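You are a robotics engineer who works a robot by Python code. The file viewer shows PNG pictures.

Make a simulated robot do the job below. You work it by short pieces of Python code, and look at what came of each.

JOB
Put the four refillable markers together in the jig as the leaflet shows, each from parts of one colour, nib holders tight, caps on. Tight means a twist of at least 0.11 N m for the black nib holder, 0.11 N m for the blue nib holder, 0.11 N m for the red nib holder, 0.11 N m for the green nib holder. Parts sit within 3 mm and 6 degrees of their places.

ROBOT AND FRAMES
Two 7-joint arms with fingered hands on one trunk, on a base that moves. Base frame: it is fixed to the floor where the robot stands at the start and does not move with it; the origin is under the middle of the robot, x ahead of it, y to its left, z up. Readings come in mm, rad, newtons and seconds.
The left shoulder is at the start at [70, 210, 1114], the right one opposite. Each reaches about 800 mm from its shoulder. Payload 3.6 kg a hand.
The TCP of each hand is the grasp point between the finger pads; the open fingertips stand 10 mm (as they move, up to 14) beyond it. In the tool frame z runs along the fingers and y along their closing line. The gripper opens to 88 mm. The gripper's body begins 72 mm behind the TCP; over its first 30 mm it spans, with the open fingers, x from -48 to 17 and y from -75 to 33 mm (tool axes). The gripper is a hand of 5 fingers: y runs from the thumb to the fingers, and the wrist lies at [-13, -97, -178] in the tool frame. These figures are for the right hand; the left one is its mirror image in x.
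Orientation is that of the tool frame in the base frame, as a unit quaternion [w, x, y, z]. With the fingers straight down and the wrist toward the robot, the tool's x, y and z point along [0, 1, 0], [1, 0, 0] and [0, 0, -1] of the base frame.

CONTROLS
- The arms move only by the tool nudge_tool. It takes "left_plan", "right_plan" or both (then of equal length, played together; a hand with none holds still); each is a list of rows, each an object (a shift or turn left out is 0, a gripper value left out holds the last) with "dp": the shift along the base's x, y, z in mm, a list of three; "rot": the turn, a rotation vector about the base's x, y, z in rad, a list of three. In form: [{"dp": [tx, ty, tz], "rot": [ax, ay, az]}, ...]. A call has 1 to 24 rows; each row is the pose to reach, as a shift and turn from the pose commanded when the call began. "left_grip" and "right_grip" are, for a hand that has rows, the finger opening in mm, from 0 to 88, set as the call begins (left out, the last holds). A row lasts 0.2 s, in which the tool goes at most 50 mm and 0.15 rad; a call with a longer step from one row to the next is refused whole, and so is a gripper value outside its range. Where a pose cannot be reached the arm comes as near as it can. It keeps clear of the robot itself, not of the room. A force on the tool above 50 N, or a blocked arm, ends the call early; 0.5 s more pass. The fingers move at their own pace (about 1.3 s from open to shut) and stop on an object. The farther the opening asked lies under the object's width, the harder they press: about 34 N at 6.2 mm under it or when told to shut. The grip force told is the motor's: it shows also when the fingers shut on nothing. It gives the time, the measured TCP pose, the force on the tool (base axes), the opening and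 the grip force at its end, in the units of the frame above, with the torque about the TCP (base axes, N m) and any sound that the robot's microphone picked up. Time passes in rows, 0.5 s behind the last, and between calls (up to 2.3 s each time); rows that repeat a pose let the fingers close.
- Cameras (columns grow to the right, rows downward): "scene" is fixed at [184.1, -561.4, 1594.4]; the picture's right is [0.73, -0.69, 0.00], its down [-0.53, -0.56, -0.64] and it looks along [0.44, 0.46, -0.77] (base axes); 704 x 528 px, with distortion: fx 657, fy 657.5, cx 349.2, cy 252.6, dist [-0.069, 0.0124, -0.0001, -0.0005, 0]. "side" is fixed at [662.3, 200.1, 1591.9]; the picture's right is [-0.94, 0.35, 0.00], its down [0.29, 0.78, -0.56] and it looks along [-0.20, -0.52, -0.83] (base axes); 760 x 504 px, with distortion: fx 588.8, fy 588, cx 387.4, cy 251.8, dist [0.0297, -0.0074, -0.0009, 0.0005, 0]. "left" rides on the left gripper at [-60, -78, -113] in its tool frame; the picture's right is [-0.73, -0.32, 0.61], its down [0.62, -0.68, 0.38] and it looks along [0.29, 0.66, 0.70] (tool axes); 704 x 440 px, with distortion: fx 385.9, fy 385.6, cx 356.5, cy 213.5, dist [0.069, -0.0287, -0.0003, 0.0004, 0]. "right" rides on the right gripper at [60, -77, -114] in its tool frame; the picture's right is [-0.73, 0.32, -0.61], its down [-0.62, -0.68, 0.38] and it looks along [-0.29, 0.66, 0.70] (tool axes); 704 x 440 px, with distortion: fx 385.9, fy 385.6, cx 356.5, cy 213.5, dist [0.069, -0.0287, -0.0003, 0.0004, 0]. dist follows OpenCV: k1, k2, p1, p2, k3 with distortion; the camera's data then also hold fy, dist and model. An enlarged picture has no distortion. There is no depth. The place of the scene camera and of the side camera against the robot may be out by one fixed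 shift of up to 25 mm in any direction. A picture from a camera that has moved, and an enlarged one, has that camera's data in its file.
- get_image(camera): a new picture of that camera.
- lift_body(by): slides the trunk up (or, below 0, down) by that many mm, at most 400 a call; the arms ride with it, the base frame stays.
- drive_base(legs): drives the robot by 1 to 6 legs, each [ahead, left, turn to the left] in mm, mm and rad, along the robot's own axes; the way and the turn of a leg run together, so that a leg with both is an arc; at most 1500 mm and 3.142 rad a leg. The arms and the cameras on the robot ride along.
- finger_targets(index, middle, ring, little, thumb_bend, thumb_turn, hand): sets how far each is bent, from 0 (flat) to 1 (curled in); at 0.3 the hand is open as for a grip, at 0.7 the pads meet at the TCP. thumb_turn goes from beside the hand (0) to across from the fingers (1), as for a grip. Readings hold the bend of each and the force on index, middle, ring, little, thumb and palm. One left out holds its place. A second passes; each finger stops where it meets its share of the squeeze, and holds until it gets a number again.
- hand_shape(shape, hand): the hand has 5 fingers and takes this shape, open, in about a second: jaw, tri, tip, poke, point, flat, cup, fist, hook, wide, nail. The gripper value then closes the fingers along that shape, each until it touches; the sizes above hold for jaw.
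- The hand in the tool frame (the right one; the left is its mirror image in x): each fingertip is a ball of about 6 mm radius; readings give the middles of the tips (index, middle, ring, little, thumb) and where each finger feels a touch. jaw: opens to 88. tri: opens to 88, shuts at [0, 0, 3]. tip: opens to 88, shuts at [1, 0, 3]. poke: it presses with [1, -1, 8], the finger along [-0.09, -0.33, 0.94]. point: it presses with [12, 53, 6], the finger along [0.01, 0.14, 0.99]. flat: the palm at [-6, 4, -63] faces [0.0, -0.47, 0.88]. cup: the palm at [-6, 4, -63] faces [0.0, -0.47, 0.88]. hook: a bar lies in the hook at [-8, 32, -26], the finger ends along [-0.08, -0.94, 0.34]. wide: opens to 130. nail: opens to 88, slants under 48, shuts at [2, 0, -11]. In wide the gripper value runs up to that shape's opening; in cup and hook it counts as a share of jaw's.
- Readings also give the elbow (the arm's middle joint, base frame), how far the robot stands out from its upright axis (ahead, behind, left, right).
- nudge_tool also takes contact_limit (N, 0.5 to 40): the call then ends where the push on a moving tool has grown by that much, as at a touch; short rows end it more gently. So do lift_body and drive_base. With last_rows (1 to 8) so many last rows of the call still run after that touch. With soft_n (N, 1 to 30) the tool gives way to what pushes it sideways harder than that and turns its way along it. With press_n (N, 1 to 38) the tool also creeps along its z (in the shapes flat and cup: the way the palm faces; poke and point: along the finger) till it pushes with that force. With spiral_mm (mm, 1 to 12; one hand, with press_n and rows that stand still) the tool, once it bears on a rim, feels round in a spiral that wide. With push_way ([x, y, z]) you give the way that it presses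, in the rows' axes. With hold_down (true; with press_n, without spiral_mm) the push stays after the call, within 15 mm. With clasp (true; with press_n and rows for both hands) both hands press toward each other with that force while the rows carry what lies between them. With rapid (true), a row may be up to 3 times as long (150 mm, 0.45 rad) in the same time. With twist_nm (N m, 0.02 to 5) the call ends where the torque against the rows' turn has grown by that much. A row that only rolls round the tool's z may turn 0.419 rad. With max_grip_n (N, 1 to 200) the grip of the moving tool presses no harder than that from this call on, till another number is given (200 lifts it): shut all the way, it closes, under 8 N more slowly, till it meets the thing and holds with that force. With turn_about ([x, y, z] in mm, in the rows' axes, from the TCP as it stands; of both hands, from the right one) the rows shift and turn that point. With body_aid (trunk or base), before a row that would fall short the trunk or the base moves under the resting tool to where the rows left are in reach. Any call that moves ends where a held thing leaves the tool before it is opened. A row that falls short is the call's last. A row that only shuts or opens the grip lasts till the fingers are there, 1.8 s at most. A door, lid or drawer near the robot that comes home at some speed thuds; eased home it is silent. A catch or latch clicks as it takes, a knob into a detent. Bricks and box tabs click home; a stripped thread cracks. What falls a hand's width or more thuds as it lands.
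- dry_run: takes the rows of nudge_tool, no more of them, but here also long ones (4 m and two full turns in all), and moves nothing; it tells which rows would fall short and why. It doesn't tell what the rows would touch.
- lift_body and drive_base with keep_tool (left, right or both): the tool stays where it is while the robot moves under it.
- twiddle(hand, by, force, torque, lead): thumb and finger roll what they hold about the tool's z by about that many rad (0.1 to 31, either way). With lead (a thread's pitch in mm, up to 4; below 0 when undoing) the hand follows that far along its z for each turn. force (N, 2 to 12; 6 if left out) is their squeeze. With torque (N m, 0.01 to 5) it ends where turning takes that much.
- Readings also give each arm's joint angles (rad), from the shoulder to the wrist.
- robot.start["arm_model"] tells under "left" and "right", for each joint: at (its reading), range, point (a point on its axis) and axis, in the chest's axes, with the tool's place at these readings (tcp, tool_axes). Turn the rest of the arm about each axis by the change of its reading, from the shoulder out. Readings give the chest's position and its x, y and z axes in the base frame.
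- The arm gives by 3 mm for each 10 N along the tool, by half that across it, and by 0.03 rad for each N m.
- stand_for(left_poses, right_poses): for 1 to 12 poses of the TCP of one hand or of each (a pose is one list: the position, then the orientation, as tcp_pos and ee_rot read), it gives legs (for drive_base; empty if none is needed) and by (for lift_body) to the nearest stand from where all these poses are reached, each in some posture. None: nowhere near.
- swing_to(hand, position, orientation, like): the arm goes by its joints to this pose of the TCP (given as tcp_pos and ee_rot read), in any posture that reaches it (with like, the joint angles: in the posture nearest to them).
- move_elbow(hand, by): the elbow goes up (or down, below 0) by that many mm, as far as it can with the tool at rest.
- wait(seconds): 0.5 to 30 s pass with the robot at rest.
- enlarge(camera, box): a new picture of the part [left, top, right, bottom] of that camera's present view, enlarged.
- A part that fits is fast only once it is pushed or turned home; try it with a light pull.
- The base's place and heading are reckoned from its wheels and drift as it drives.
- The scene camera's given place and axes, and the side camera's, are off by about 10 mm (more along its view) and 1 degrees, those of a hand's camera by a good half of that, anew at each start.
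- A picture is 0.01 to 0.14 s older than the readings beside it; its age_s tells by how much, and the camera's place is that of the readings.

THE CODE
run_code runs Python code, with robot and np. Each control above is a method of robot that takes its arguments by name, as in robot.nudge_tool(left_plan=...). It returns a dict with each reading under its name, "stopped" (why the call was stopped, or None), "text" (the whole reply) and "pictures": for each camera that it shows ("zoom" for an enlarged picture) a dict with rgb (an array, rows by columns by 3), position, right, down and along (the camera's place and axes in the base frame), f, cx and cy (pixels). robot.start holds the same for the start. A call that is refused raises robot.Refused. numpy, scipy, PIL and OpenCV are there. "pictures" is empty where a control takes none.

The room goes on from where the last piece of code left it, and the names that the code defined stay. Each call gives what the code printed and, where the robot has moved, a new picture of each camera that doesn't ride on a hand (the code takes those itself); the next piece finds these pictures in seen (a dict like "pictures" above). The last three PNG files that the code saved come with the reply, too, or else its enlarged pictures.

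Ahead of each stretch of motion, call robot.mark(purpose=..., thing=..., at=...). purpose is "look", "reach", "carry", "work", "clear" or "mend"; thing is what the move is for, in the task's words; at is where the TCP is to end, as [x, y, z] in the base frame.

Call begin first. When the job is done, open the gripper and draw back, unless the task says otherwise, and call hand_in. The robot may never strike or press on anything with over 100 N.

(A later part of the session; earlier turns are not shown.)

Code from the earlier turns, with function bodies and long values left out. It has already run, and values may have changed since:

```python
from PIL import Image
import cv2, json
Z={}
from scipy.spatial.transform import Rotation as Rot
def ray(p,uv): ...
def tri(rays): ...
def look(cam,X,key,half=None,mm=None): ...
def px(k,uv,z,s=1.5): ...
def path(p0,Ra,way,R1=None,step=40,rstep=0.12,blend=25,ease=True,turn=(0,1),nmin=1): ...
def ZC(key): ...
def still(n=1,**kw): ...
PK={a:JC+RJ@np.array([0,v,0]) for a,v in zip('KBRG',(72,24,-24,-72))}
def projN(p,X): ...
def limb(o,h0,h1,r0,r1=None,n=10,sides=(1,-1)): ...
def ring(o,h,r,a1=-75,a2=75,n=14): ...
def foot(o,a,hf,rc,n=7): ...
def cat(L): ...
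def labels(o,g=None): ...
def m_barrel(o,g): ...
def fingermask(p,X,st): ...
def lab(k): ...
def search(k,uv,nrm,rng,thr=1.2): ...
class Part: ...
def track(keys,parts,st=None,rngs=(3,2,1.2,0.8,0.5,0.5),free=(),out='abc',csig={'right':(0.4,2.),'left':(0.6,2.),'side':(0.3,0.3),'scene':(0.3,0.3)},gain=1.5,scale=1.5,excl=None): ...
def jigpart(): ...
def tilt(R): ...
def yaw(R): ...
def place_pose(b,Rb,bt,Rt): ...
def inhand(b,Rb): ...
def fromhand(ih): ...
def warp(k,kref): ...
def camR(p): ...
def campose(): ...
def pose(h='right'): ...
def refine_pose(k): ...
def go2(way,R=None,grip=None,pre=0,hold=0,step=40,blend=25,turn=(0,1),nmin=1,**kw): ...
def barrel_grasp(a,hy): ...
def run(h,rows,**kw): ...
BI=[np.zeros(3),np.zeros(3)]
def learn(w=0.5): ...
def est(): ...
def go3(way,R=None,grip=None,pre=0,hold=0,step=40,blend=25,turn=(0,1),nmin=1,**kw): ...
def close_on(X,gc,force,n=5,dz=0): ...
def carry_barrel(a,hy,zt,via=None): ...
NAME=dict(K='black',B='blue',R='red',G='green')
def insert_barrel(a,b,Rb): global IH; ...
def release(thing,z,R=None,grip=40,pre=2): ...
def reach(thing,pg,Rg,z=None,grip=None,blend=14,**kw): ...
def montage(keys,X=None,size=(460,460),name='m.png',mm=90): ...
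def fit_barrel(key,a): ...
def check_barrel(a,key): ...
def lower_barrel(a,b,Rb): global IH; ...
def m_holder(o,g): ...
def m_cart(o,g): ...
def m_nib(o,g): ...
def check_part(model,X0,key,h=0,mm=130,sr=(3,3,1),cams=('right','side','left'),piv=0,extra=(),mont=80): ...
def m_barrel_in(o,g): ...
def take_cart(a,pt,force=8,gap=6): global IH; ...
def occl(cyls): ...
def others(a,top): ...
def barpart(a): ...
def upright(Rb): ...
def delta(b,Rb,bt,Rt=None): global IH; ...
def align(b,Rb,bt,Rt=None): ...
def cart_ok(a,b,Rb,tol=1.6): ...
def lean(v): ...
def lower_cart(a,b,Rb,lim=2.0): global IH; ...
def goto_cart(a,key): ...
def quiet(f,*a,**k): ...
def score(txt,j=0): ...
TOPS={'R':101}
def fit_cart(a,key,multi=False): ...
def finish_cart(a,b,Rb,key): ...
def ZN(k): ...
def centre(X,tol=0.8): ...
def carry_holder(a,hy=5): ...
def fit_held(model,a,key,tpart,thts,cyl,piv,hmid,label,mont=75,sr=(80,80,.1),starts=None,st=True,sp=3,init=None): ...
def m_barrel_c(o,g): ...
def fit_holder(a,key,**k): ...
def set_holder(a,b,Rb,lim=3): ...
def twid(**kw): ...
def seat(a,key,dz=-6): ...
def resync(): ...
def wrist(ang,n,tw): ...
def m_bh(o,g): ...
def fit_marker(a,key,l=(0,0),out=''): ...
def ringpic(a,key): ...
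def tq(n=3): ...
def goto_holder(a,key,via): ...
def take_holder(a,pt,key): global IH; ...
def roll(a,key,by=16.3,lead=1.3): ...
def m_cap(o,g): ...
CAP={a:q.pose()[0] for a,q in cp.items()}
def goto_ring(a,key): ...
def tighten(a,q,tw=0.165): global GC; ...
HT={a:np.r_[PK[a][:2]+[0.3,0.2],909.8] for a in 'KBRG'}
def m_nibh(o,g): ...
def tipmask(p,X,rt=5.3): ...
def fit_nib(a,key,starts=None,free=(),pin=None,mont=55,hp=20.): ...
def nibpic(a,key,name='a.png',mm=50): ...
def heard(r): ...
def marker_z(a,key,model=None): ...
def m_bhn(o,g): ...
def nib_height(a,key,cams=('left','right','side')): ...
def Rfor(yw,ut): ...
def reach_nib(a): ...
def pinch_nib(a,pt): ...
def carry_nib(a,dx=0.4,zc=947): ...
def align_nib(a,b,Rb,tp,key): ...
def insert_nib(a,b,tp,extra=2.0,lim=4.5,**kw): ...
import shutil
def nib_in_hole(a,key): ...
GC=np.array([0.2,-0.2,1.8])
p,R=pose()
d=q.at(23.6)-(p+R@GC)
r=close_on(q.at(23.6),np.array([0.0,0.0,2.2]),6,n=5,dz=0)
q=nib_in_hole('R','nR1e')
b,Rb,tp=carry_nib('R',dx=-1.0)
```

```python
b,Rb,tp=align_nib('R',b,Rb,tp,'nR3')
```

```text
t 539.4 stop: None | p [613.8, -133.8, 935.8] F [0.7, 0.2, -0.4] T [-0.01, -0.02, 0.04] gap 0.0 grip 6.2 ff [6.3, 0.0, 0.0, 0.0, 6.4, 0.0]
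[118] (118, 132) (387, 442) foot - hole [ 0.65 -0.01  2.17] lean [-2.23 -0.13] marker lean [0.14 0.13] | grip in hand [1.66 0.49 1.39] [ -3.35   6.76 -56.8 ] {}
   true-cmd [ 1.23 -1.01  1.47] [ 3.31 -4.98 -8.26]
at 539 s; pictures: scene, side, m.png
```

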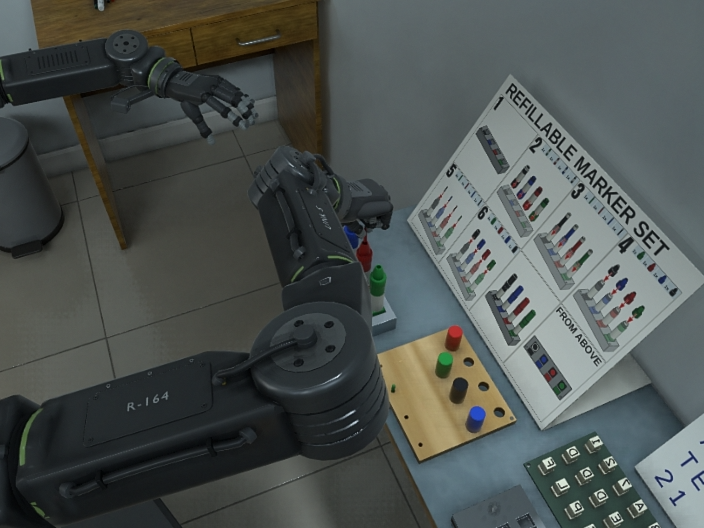

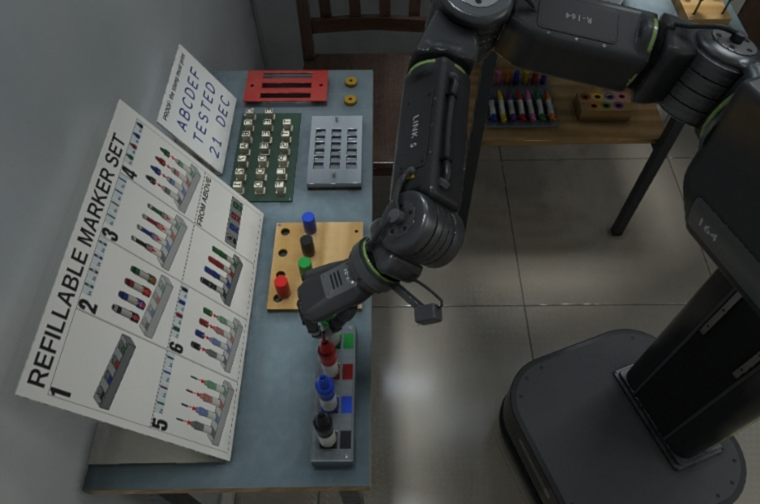

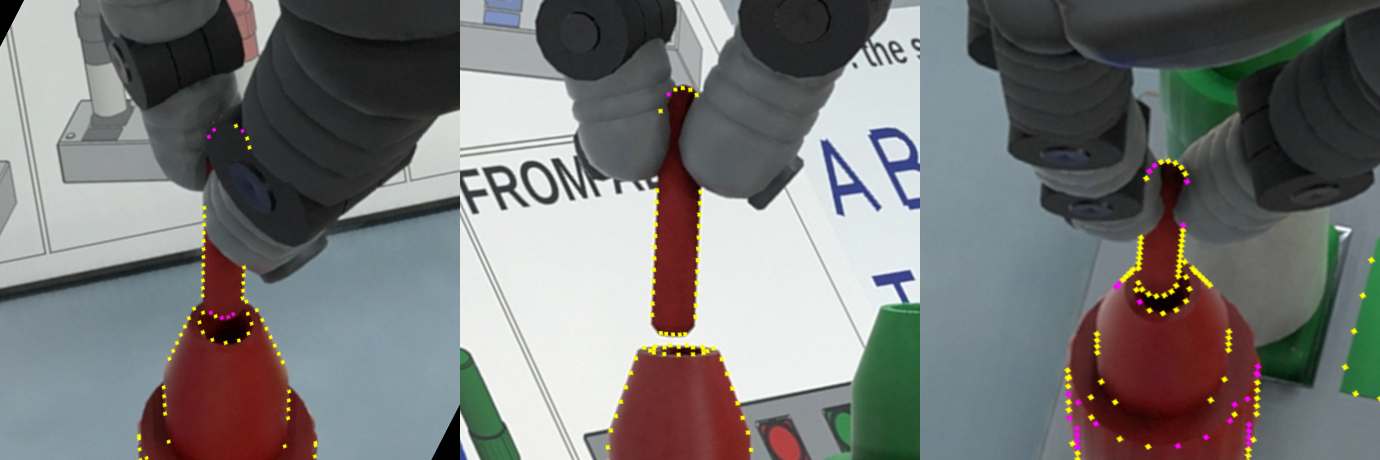

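```python
r=insert_nib('R',b-[0.3,0,0],tp)
```

```text
t 542.6 stop: None | p [613.2, -133.2, 917.0] F [0.8, 1.4, 4.4] T [0.0, 0.01, 0.01] gap 0.0 grip 6.0 ff [7.9, 0.1, 0.0, 0.0, 7.9, 0.0]
['heard: snap'] moved [ -1.35   0.63 -21.28] planned 20.07070398275257 [1.9, 5.7, 3.6] [0.0, -6.6, 3.1]
at 543 s; pictures: scene, side, a.png
```

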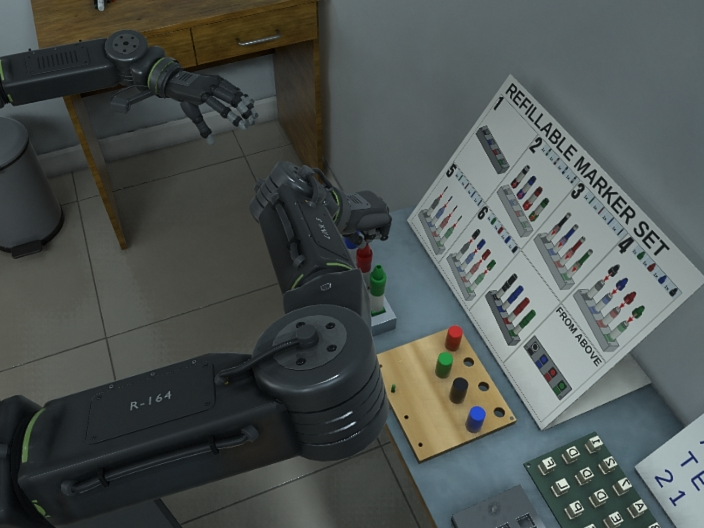

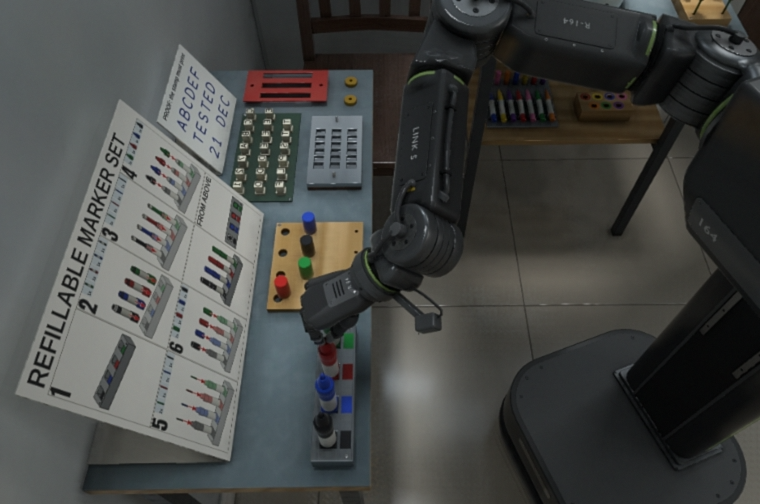

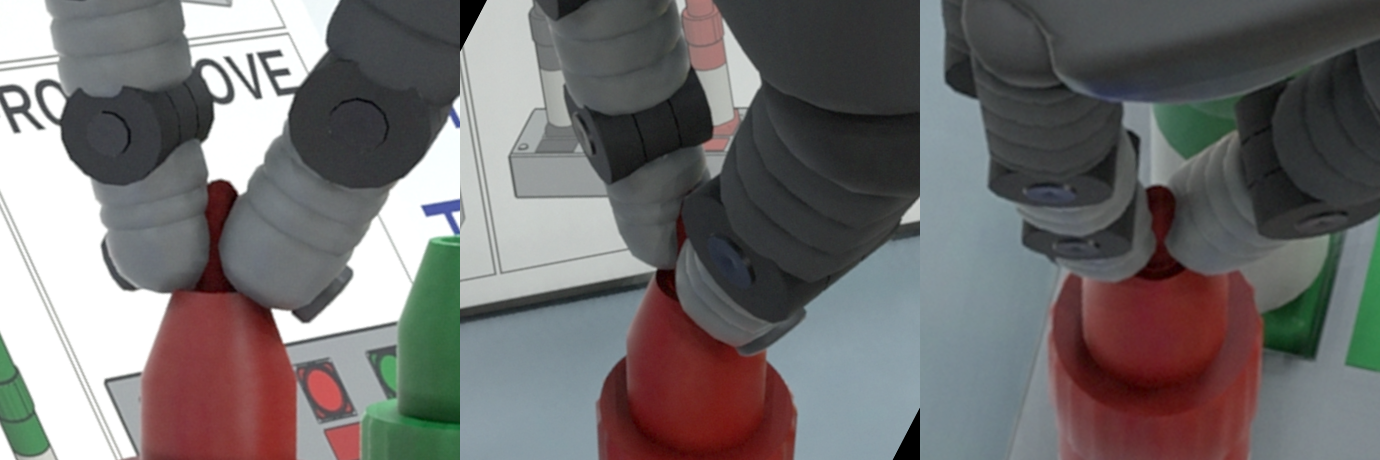

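```python
r=run('right',[{'dp':[0,0,z]} for z in (1.7,3.4,5.0)]); print(heard(r))
q=marker_z('R','nR6z'); nibpic('R','nR6')
```

```text
t 543.8 stop: None | p [611.7, -133.5, 917.8] F [-0.7, -0.5, 0.0] T [-0.01, 0.01, 0.04] gap 0.0 grip 5.3 ff [6.3, 0.0, 0.0, 0.1, 6.4, 0.0]
[]
    (169, 206) foot - pocket [  0.38   0.15 -22.06] lean [-0.21 -0.65]
at 544 s; pictures: scene, side, a.png
```

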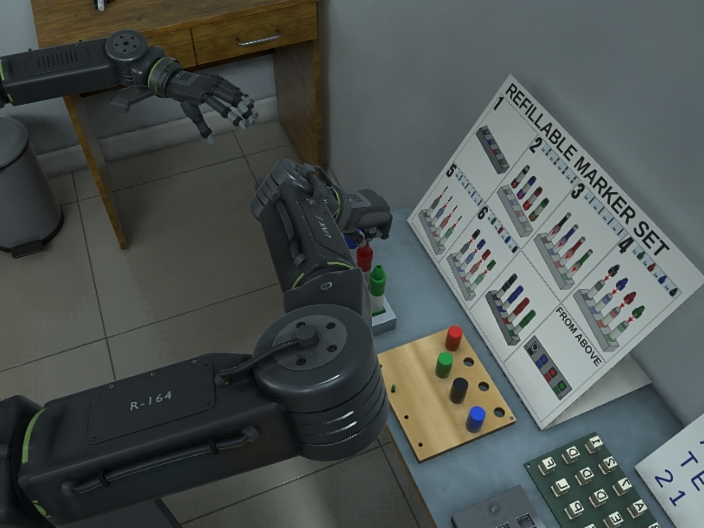

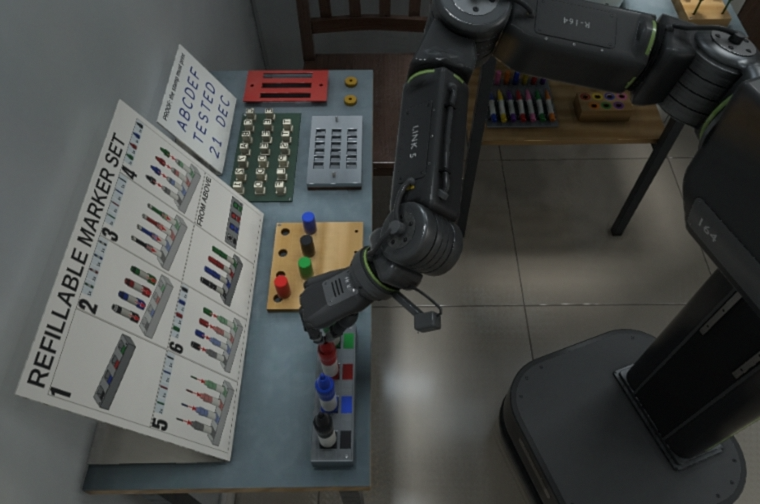

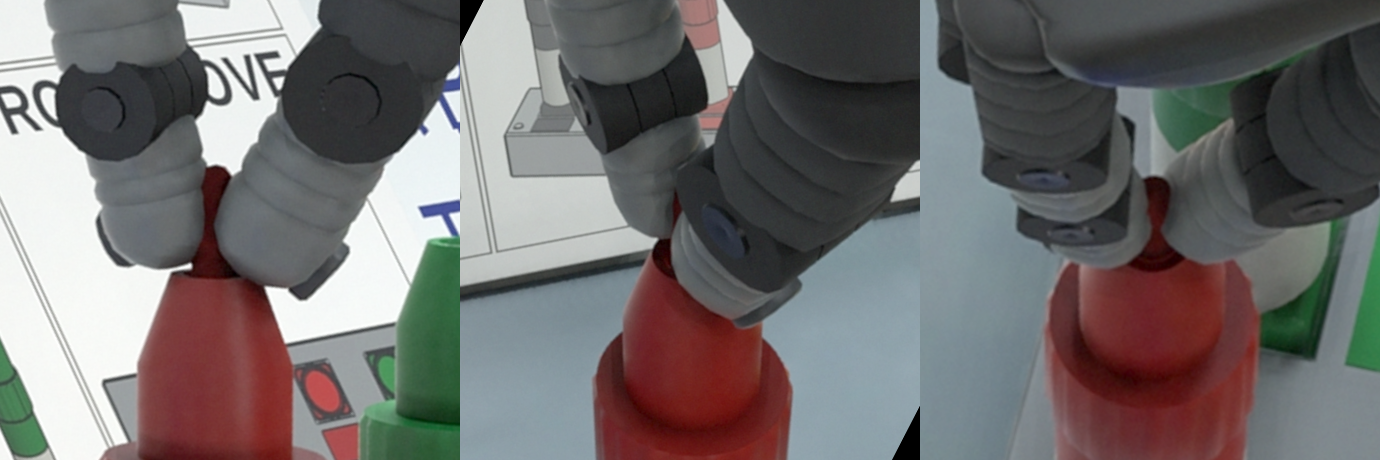

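```python
r=run('right',[{'dp':[0,0,-1.5]},{'dp':[0,0,-2.5]}])
Rn=Rfor(-5,[0,7.0,-56.9]); GC=np.array([0.2,-0.2,2.3])
r=release('red nib',940,Rn,grip=16,pre=2); print(heard(r))
nib_height('R','nR7'); shutil.copy('m.png','a.png')
pt=reach_nib('G')
```

```text
t 544.4 stop: None | p [612.5, -134.3, 917.3] F [0.5, -0.3, -0.2] T [0.01, 0.02, 0.01] gap 0.0 grip 6.0 ff [6.5, 0.1, 0.0, 0.0, 6.6, 0.0]
t 546.5 stop: None | p [611.9, -134.1, 939.5] F [0.5, 0.4, 0.6] T [0.01, 0.02, 0.01] gap 16.1 grip 0.0 ff [0.0, 0.0, 0.0, 0.0, 0.0, 0.1]
   rows 3 err [-1.09 -0.11 -1.18] rot err mrad [-3.22 -0.    1.25]
[]
    R (278, 351) nib stands out 11.48 foot - pocket [  0.35  -0.19 -24.  ] lean [0.14 0.14]
t 549.5 stop: None | p [525.1, -286.7, 807.1] F [-0.5, 0.0, 0.5] T [-0.02, -0.01, -0.02] gap 16.1 grip 0.0 ff [0.1, 0.0, 0.0, 0.1, 0.0, 0.0]
   rows 9 err [-1.   -1.92  0.28] rot err mrad [-2.75  0.49 -4.99]
inliers {('R_nG0', 0): '27/28', ('si_nG0', 0): '27/29', ('L_nG0', 0): '26/29'}
cam nuis {'left': [-0.1, 0.3, 0.1, -1.9, -0.7, 1.0], 'right': [-0.9, -0.3, 0.1, 0.5, -1.0, 0.2], 'side': [0.1, 0.0, 0.0, -0.0, 0.1, -0.0]}
part in hand [1.04 0.53 1.94] wanted [ 0.2 -0.2  2.3]
   true-cmd [ 0.47 -2.23  0.71] [ -0.46  -3.03 -13.03]
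at 550 s; pictures: scene, side, a.png, m.png
```

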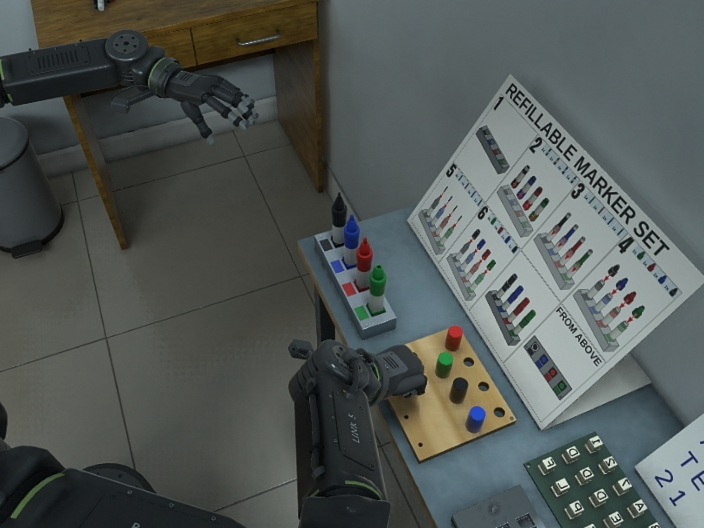

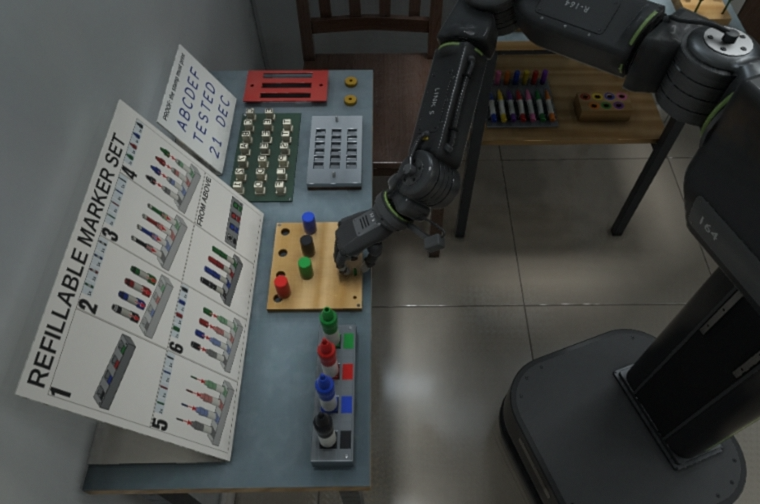

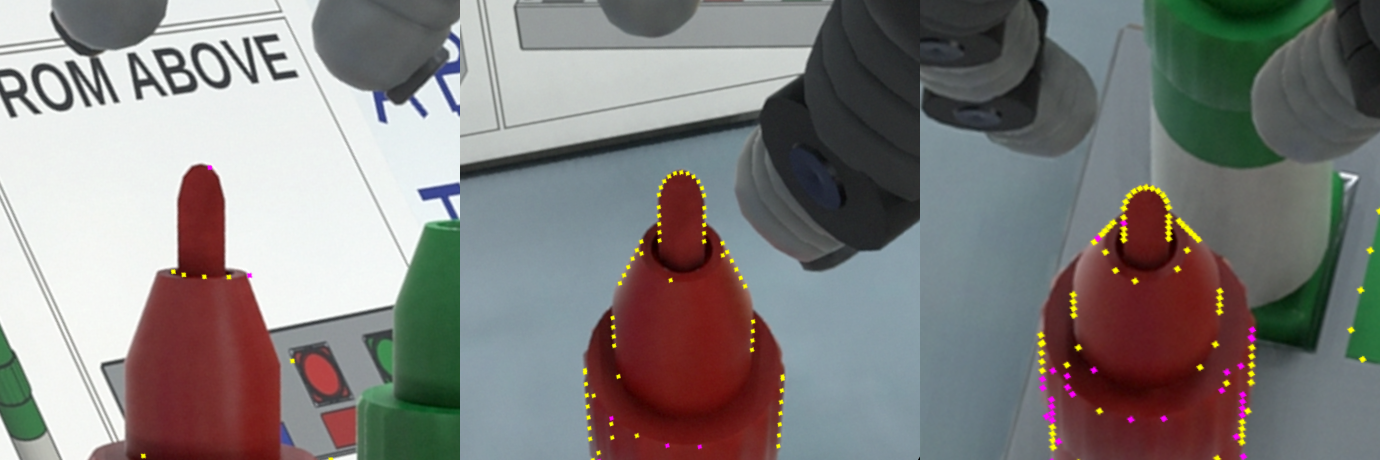

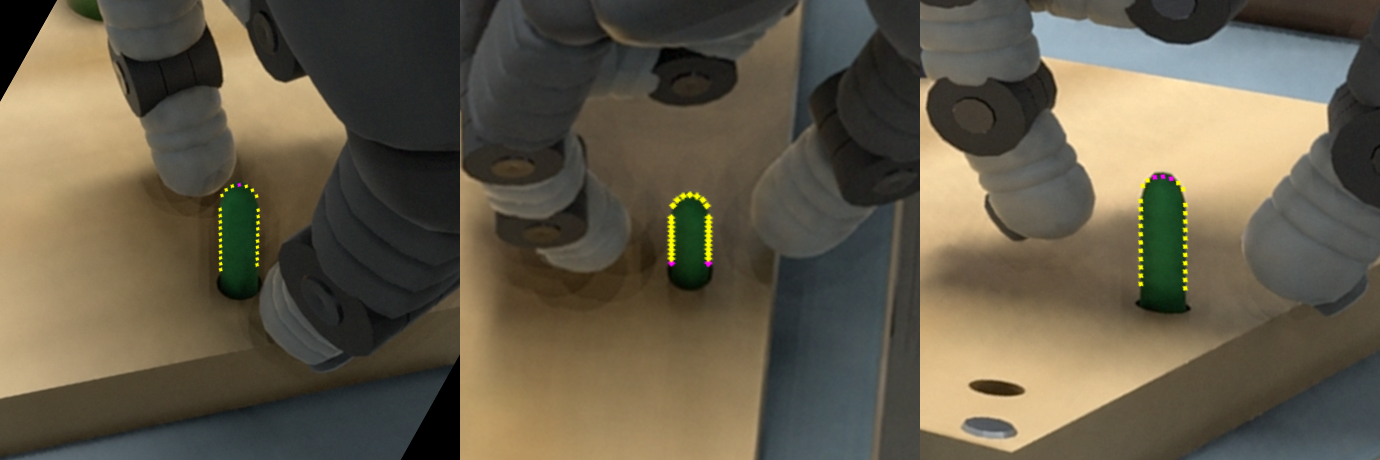

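```python
GC=np.array([-0.1,-0.1,2.2]); r=pinch_nib('G',pt)
```

```text
centring [0.7  1.08 0.83]
t 551.1 stop: None | p [526.2, -285.7, 807.6] F [-0.1, 0.0, 0.4] T [0.04, 0.03, 0.01] gap 0.0 grip 3.5 ff [2.8, 0.1, 0.1, 0.0, 3.4, 0.0]
[1.1, 7.3, 4.7] [0.0, -6.9, 2.6] [[0.5, 3.7, 2.4], None, None, None, [0.5, -2.0, 4.1]]
at 551 s; pictures: scene, side, a.png
```

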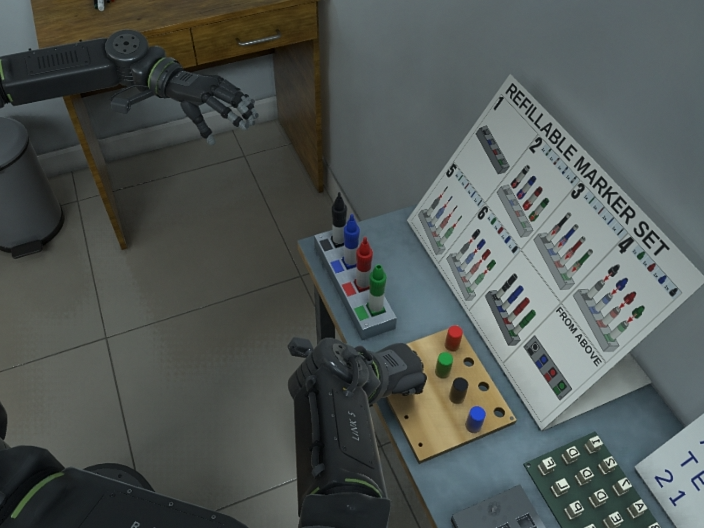

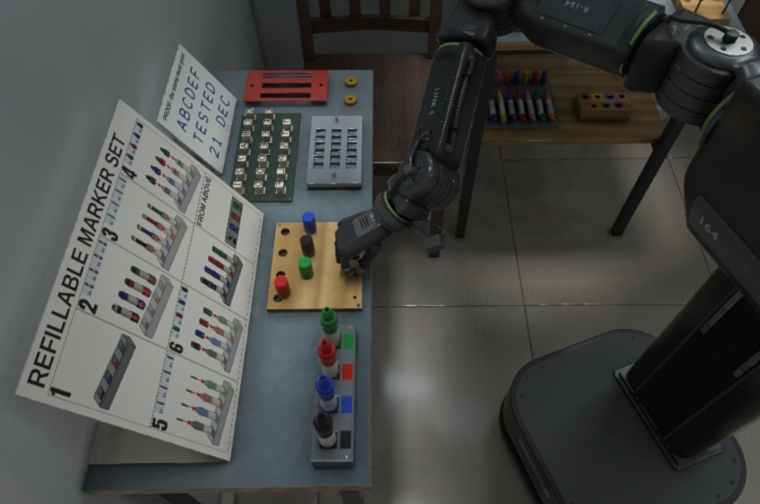

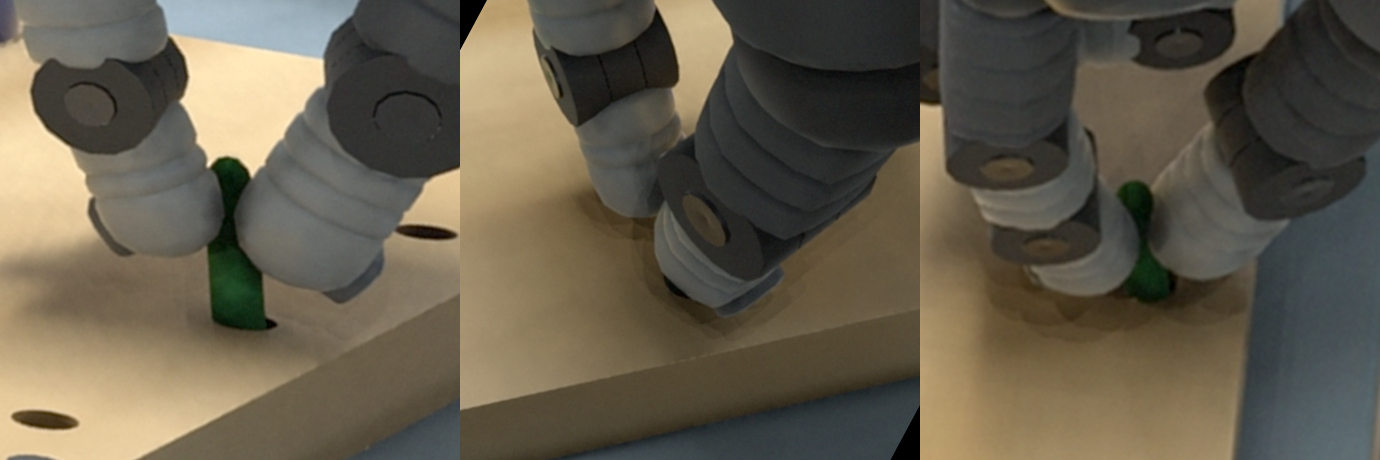

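```python
BI[0][:]=[1.0,-0.9,1.2]
def carry_nib(a,dx=0.4,zc=947):
    p,R=est(); tgt=np.r_[HT[a][:2],909.6+4+23.0]-R@np.array([0.2,0.0,2.2])
    robot.mark(purpose='carry',thing=NAME[a]+' nib',at=tgt.tolist())
    rows=[{'dp':[dx,0,4]},{'dp':[dx,0,10]},{'dp':[dx,0,20]}]; p1=p+[dx,0,20]
    u=(tgt-p)[:2]/np.linalg.norm((tgt-p)[:2])
    rest=path(p1,R,[np.r_[p[:2]+u*4,860],np.r_[p[:2]+u*40,zc],[tgt[0],tgt[1],zc],tgt],None,step=35,blend=30)
    rows+=[{'dp':(np.array(w['dp'])+p1-p).tolist()} for w in rest]
    r=run('right',rows); print(len(rows),r['right_fingertips'][0],r['right_fingertips'][4],r.get('right_touch'),heard(r))
    return fit_nib(a,'n%s2'%a,hp=23.6,starts=[(0,7,0),(0,10,0),(4,7,0),(-4,7,0),(0,3,0),(0,7,1.5),(0,7,-1.5),(8,5,0),(-8,5,0)])
b,Rb,tp=carry_nib('G',dx=-0.8)
```

```text
t 554.7 stop: None | p [597.3, -177.6, 938.6] F [0.3, 0.4, 1.0] T [0.0, 0.0, 0.01] gap 0.2 grip 6.0 ff [0.0, 0.0, 0.1, 0.0, 0.0, 0.0]
11 [1.8, 3.5, 2.0] [0.4, -2.9, 1.8] None ['heard: thud']
Traceback (most recent call last):
  File "code109", line 28, in fit_nib
    g,txt=quiet(track,ks,[held,tg,jigpart()],st=None,out='',excl=ex,free=list(free),rngs=(2,1.5,1,.7,.5,.5)); s=score(txt); res.append(s[0])
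          ~~~~~^^^^^^^^^^^^^^^^^^^^^^^^^^^^^^^^^^^^^^^^^^^^^^^^^^^^^^^^^^^^^^^^^^^^^^^^^^^^^^^^^^^^^^^^^^^^^
  File "code54", line 4, in quiet
    with contextlib.redirect_stdout(s): r=f(*a,**k)
                                          ~^^^^^^^^
  File "code26", line 96, in track
    r0=res(x); Jm=np.stack([(res(x+np.eye(len(x))[i]*0.01)-r0)/0.01 for i in range(len(x))],1) if it in(0,3) else Jm
  File "code26", line 92, in res
    uv,z=projN(pc[k],pts(pc[k],parts[j],xs[j],g)[0][idx]); r.append(((uv-q)*nr).sum(1)*z/pc[k]['f'])
                     ~~~~~~~~~~~~~~~~~~~~~~~~~~~~~~^^^^^
IndexError: index 38 is out of bounds for axis 0 with size 38
at 555 s; pictures: scene, side, 1121_zoom.png, 1122_zoom.png, 1124_zoom.png
```

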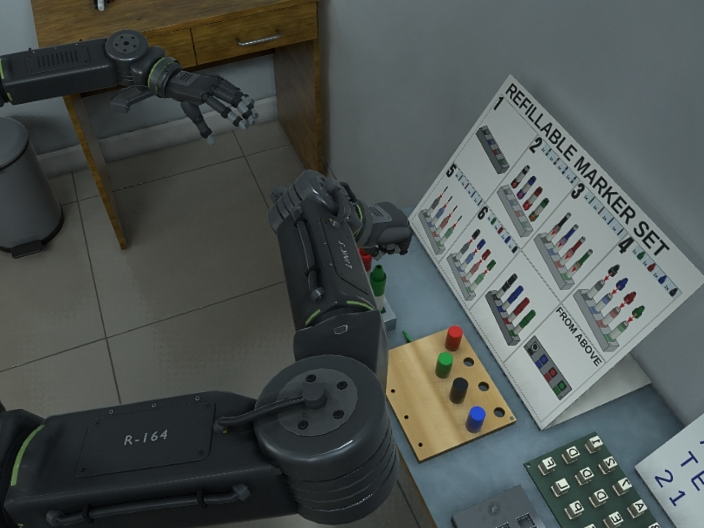

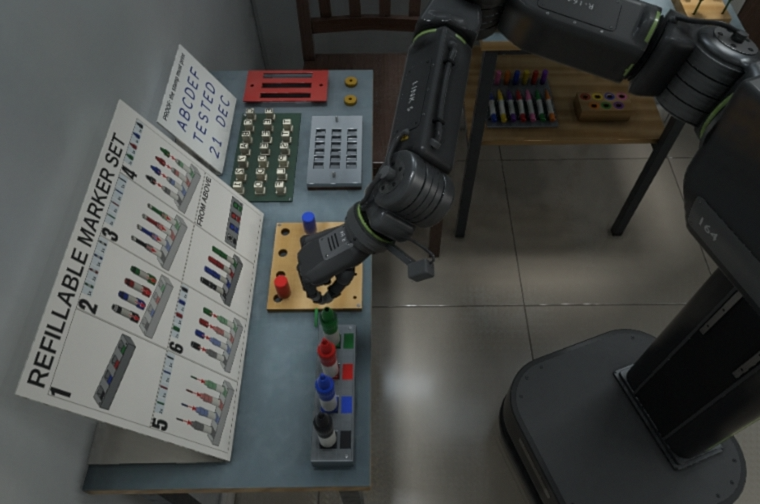

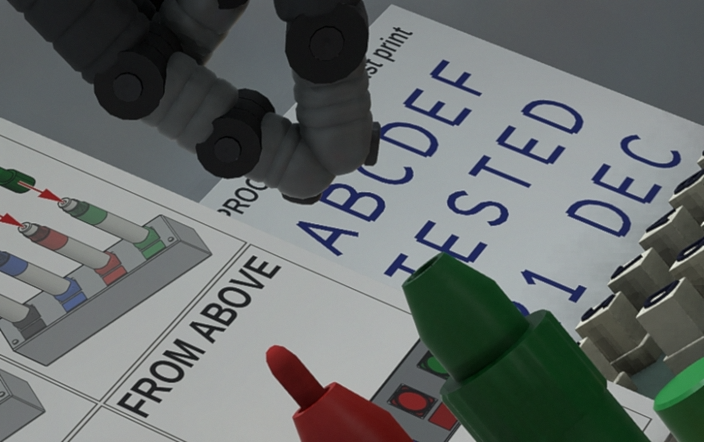

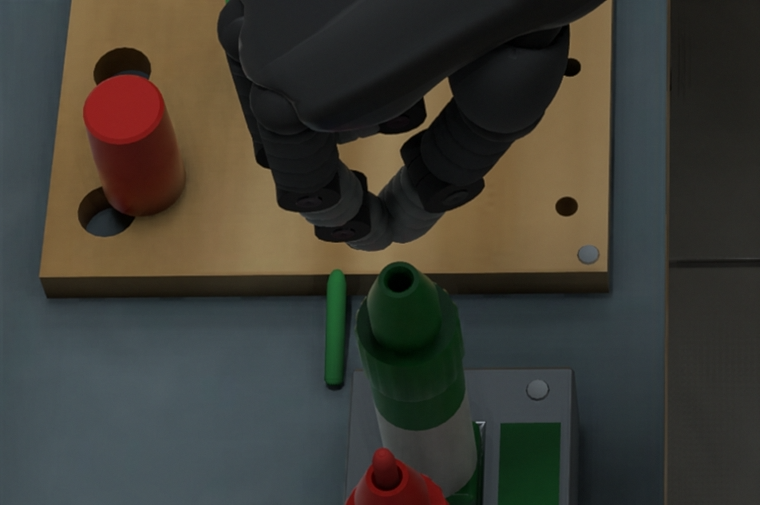

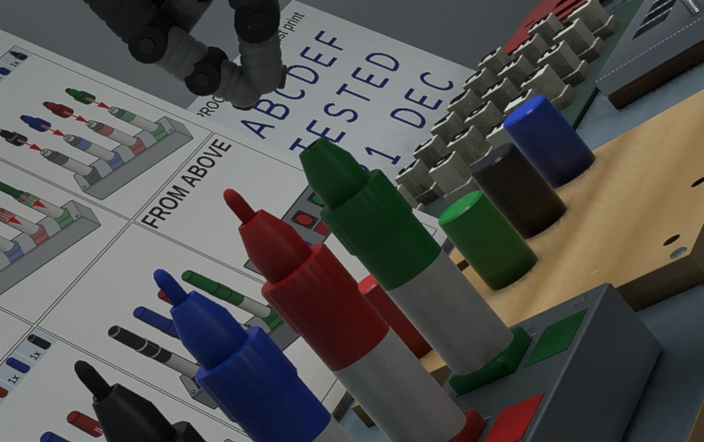

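```python
X=np.array([600.,-238.,788.])
ks=[look('scene',X,'gf0'),look('side',X,'gf0'),look('right',X,'gf0',mm=140)]
for k,n in zip(ks,'abc'):
    Image.fromarray(cv2.resize((255*np.clip(Z[k]['rgb']/255*1.4,0,1)**0.8).astype(np.uint8),None,fx=1.6,fy=1.6,interpolation=cv2.INTER_CUBIC)).save(n+'.png')
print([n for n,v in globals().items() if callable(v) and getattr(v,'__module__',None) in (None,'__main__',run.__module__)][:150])
```

```text
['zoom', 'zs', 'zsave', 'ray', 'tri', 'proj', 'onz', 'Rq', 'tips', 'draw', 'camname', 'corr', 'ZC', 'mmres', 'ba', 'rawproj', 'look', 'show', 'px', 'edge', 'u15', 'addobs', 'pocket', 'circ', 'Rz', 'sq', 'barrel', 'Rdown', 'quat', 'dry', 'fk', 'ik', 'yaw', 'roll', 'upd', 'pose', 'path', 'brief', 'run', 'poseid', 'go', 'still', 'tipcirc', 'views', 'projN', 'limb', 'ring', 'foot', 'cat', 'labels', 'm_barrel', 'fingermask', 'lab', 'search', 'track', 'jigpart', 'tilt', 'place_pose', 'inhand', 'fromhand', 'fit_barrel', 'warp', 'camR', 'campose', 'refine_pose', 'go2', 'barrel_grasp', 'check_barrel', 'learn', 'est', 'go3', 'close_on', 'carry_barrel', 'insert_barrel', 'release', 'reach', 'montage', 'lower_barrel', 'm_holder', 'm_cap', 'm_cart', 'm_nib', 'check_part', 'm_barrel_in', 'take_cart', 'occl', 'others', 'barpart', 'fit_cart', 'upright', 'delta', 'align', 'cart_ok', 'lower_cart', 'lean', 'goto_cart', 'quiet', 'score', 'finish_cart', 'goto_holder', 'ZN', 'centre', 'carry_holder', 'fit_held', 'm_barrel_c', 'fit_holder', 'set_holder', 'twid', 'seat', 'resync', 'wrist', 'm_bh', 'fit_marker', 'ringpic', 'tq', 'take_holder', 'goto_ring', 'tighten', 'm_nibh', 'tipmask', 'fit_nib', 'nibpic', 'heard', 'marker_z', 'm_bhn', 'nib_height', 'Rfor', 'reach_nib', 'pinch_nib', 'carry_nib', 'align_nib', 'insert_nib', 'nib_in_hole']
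at 555 s; pictures: a.png, b.png, c.png
```

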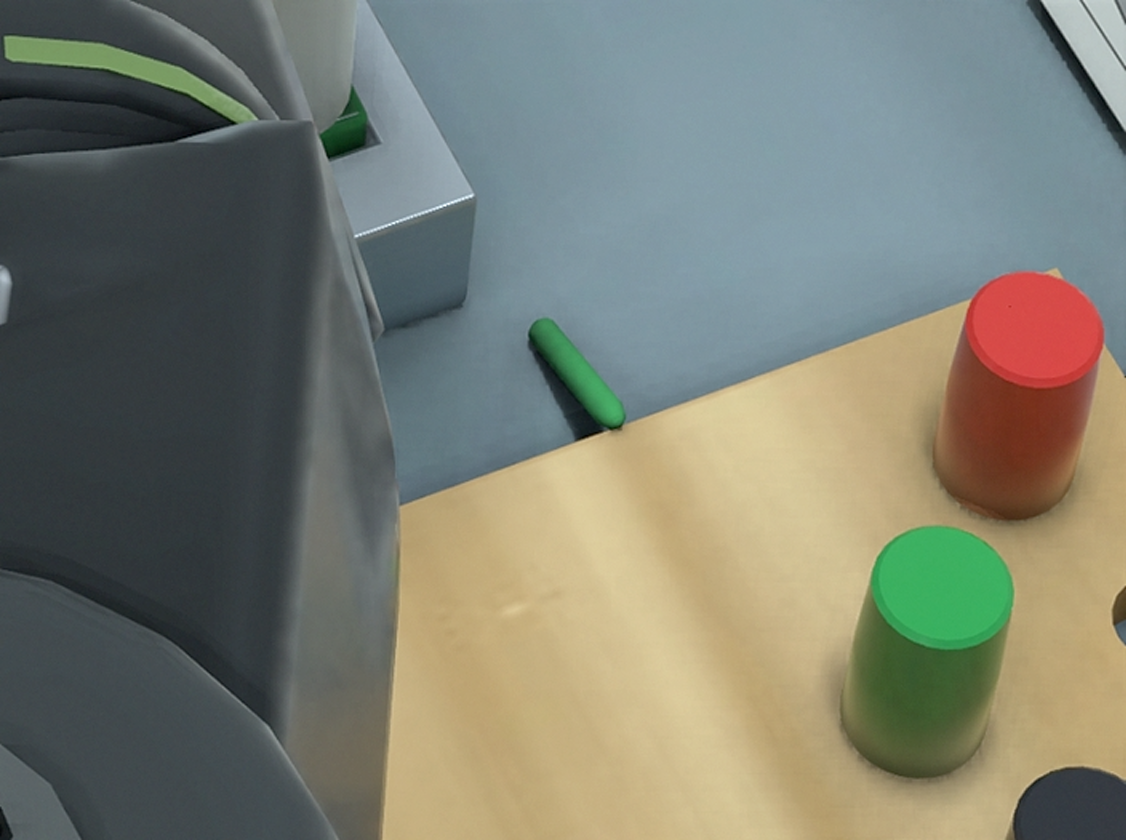

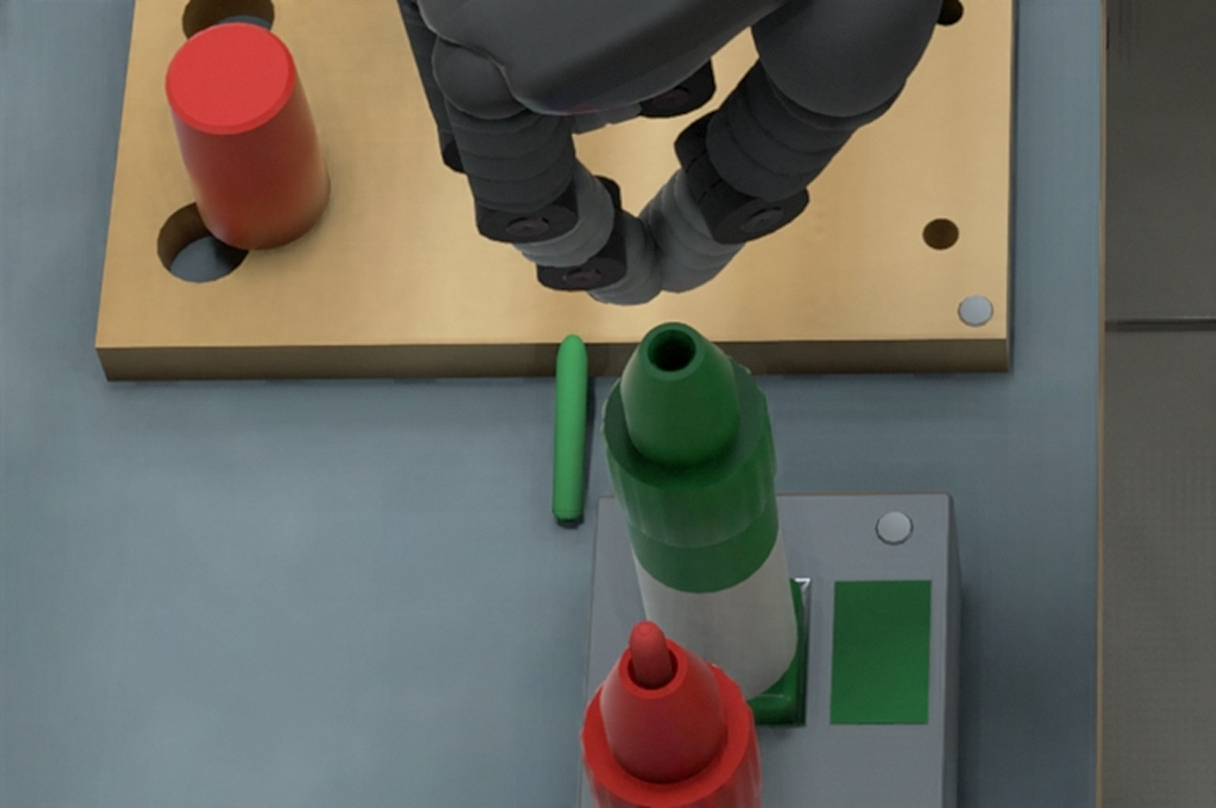

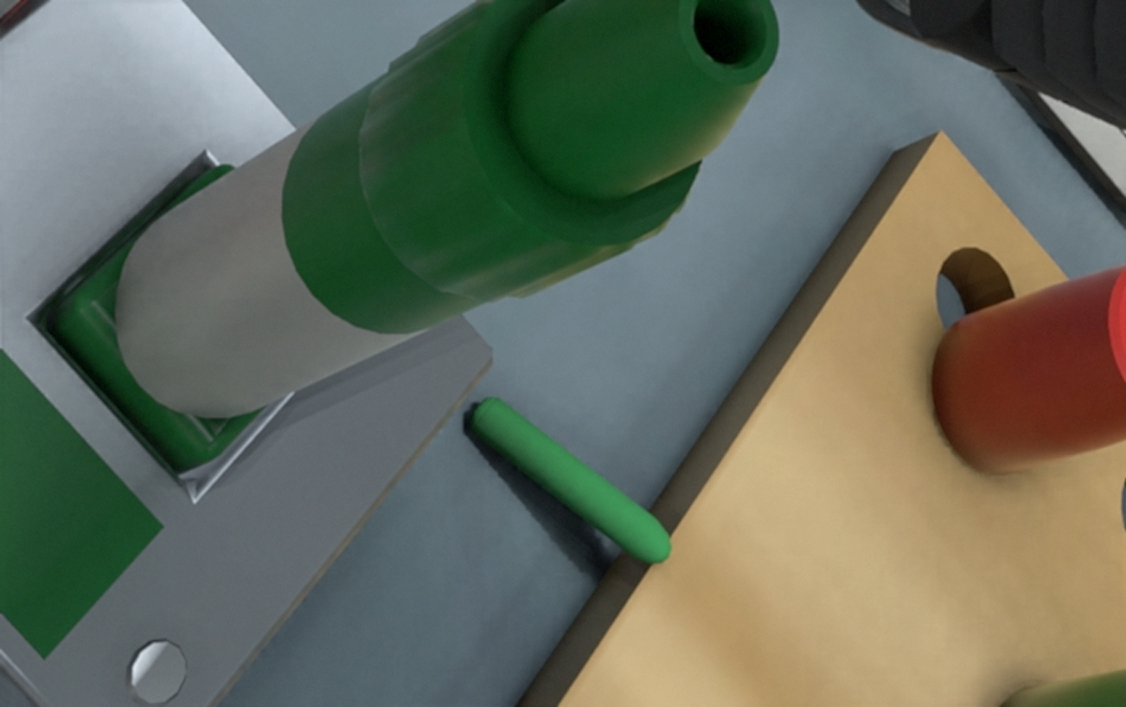

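```python
def m_nibfull(o,g):
    r=g['Nr']; Lh=g['NT']
    c=np.array([0,0,Lh-3.4]); S_=np.array([r,r,3.4]); v=(o-c)/S_; v/=np.linalg.norm(v); e1=np.cross(v,[0,0,1.]); e1/=np.linalg.norm(e1); e2=np.cross(e1,v); a=np.radians(np.linspace(10,170,9))
    top=(c+S_*(np.outer(np.cos(a),e1)+np.outer(np.sin(a),e2)),S_*(np.outer(-np.sin(a),e1)+np.outer(np.cos(a),e2)),np.ones(9,bool))
    X,T,V=ring(o,0,1.65,-55,55,5); X2,T2,V2=ring(o,0,1.65,125,235,5); X3,T3,V3=ring(o,1.1,r,-70,70,7); e=np.degrees(np.arctan2(o[2],np.hypot(o[0],o[1])))
    return cat([limb(o,2,25,r,n=18),top,(X,T,V&(0<=e<53)),(X2,T2,V2&(-53<e<0)),(X3,T3,V3&(e>=53))])
def rr(k,uv): return ray(ZC(k),((uv[0]+.5)/1.6-.5,(uv[1]+.5)/1.6-.5))
foot_,e1=tri([rr(ks[0],(541,329)),rr(ks[1],(568,517)),rr(ks[2],(482,412))]); top_,e2=tri([rr(ks[0],(619,424)),rr(ks[1],(573,337)),rr(ks[2],(667,555))]); print(foot_,e1,top_,e2,np.linalg.norm(top_-foot_))
def Rz_to(u):
    u=u/np.linalg.norm(u); v=np.cross([0,0,1.],u); return Rot.from_rotvec(v/np.linalg.norm(v)*np.arccos(u[2])).as_matrix()
gn=Part(m_nibfull,foot_,Rz_to(top_-foot_),sp=2,sr=(80,80,80),piv=15)
track(ks,[gn,jigpart()],st=None,out='',rngs=(1.5,1,.7,.5,.5),excl=occl(others('K',TOPS))); montage(ks,gn.at(15),mm=60)
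U=np.array([np.cos(np.radians(-20.3)),np.sin(np.radians(-20.3)),0]); V_=np.array([-U[1],U[0],0]); TF=np.array([U,V_,[0,0,1.]])
GF,GR=gn.pose(); print('foot',GF,TF@GF,'top',gn.at(29.3),TF@gn.at(29.3),'axis',TF@GR[:,2],'elev',np.degrees(np.arcsin(GR[2,2])))
for n,X in [('marker G',PK['G']),('marker R',PK['R'])]+[('cap '+a,CAP[a]) for a in 'RGKB']: print(n,TF@X)
for n,uv,z in [('tray edge L',(97,348),793.2),('tray edge R',(1008,339),793.2),('jig corner far',(599,496),811.3),('jig corner near',(948,493),811.3)]:
    print(n,TF@px(ks[1],uv,z,1.6))
```

```text
[ 611.85 -223.41  783.55] [0.06061755515336253, 0.2876365517398398, 0.3284883865143318] [ 602.2  -248.24  794.89] [0.08192165809910253, 0.29482184178812365, 0.3285812717187948] 28.9539291715794
inliers {('sc_gf0', 0): '50/50', ('sc_gf0', 1): '1/1', ('si_gf0', 0): '50/50', ('si_gf0', 1): '16/16', ('R_gf0', 0): '50/50', ('R_gf0', 1): '9/9'}
cam nuis {'right': [-0.1, 0.0, 0.0, 0.1, -0.3, 0.2], 'scene': [0.1, -0.1, -0.0, 0.1, 0.1, -0.0], 'side': [0.0, -0.1, 0.0, 0.1, 0.0, 0.0]}
foot [ 611.97 -223.1   783.61] [651.36   3.07 783.61] top [ 602.16 -248.12  795.29] [650.84 -23.8  795.29] axis [-0.02 -0.92  0.4 ] elev 23.48715458349992
marker G [621.8   40.31 811.33]
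marker R [621.8   88.31 811.33]
cap R [703.44 -51.96 793.19]
cap G [669.57 -85.95 793.21]
cap K [ 669.42 -128.97  793.2 ]
cap B [ 669.31 -175.47  793.22]
tray edge L [728.02 -23.48 793.2 ]
tray edge R [580.43 -23.23 793.2 ]
jig corner far [643.05  13.41 811.3 ]
jig corner near [588.67  13.59 811.3 ]
at 555 s; pictures: m.png
```

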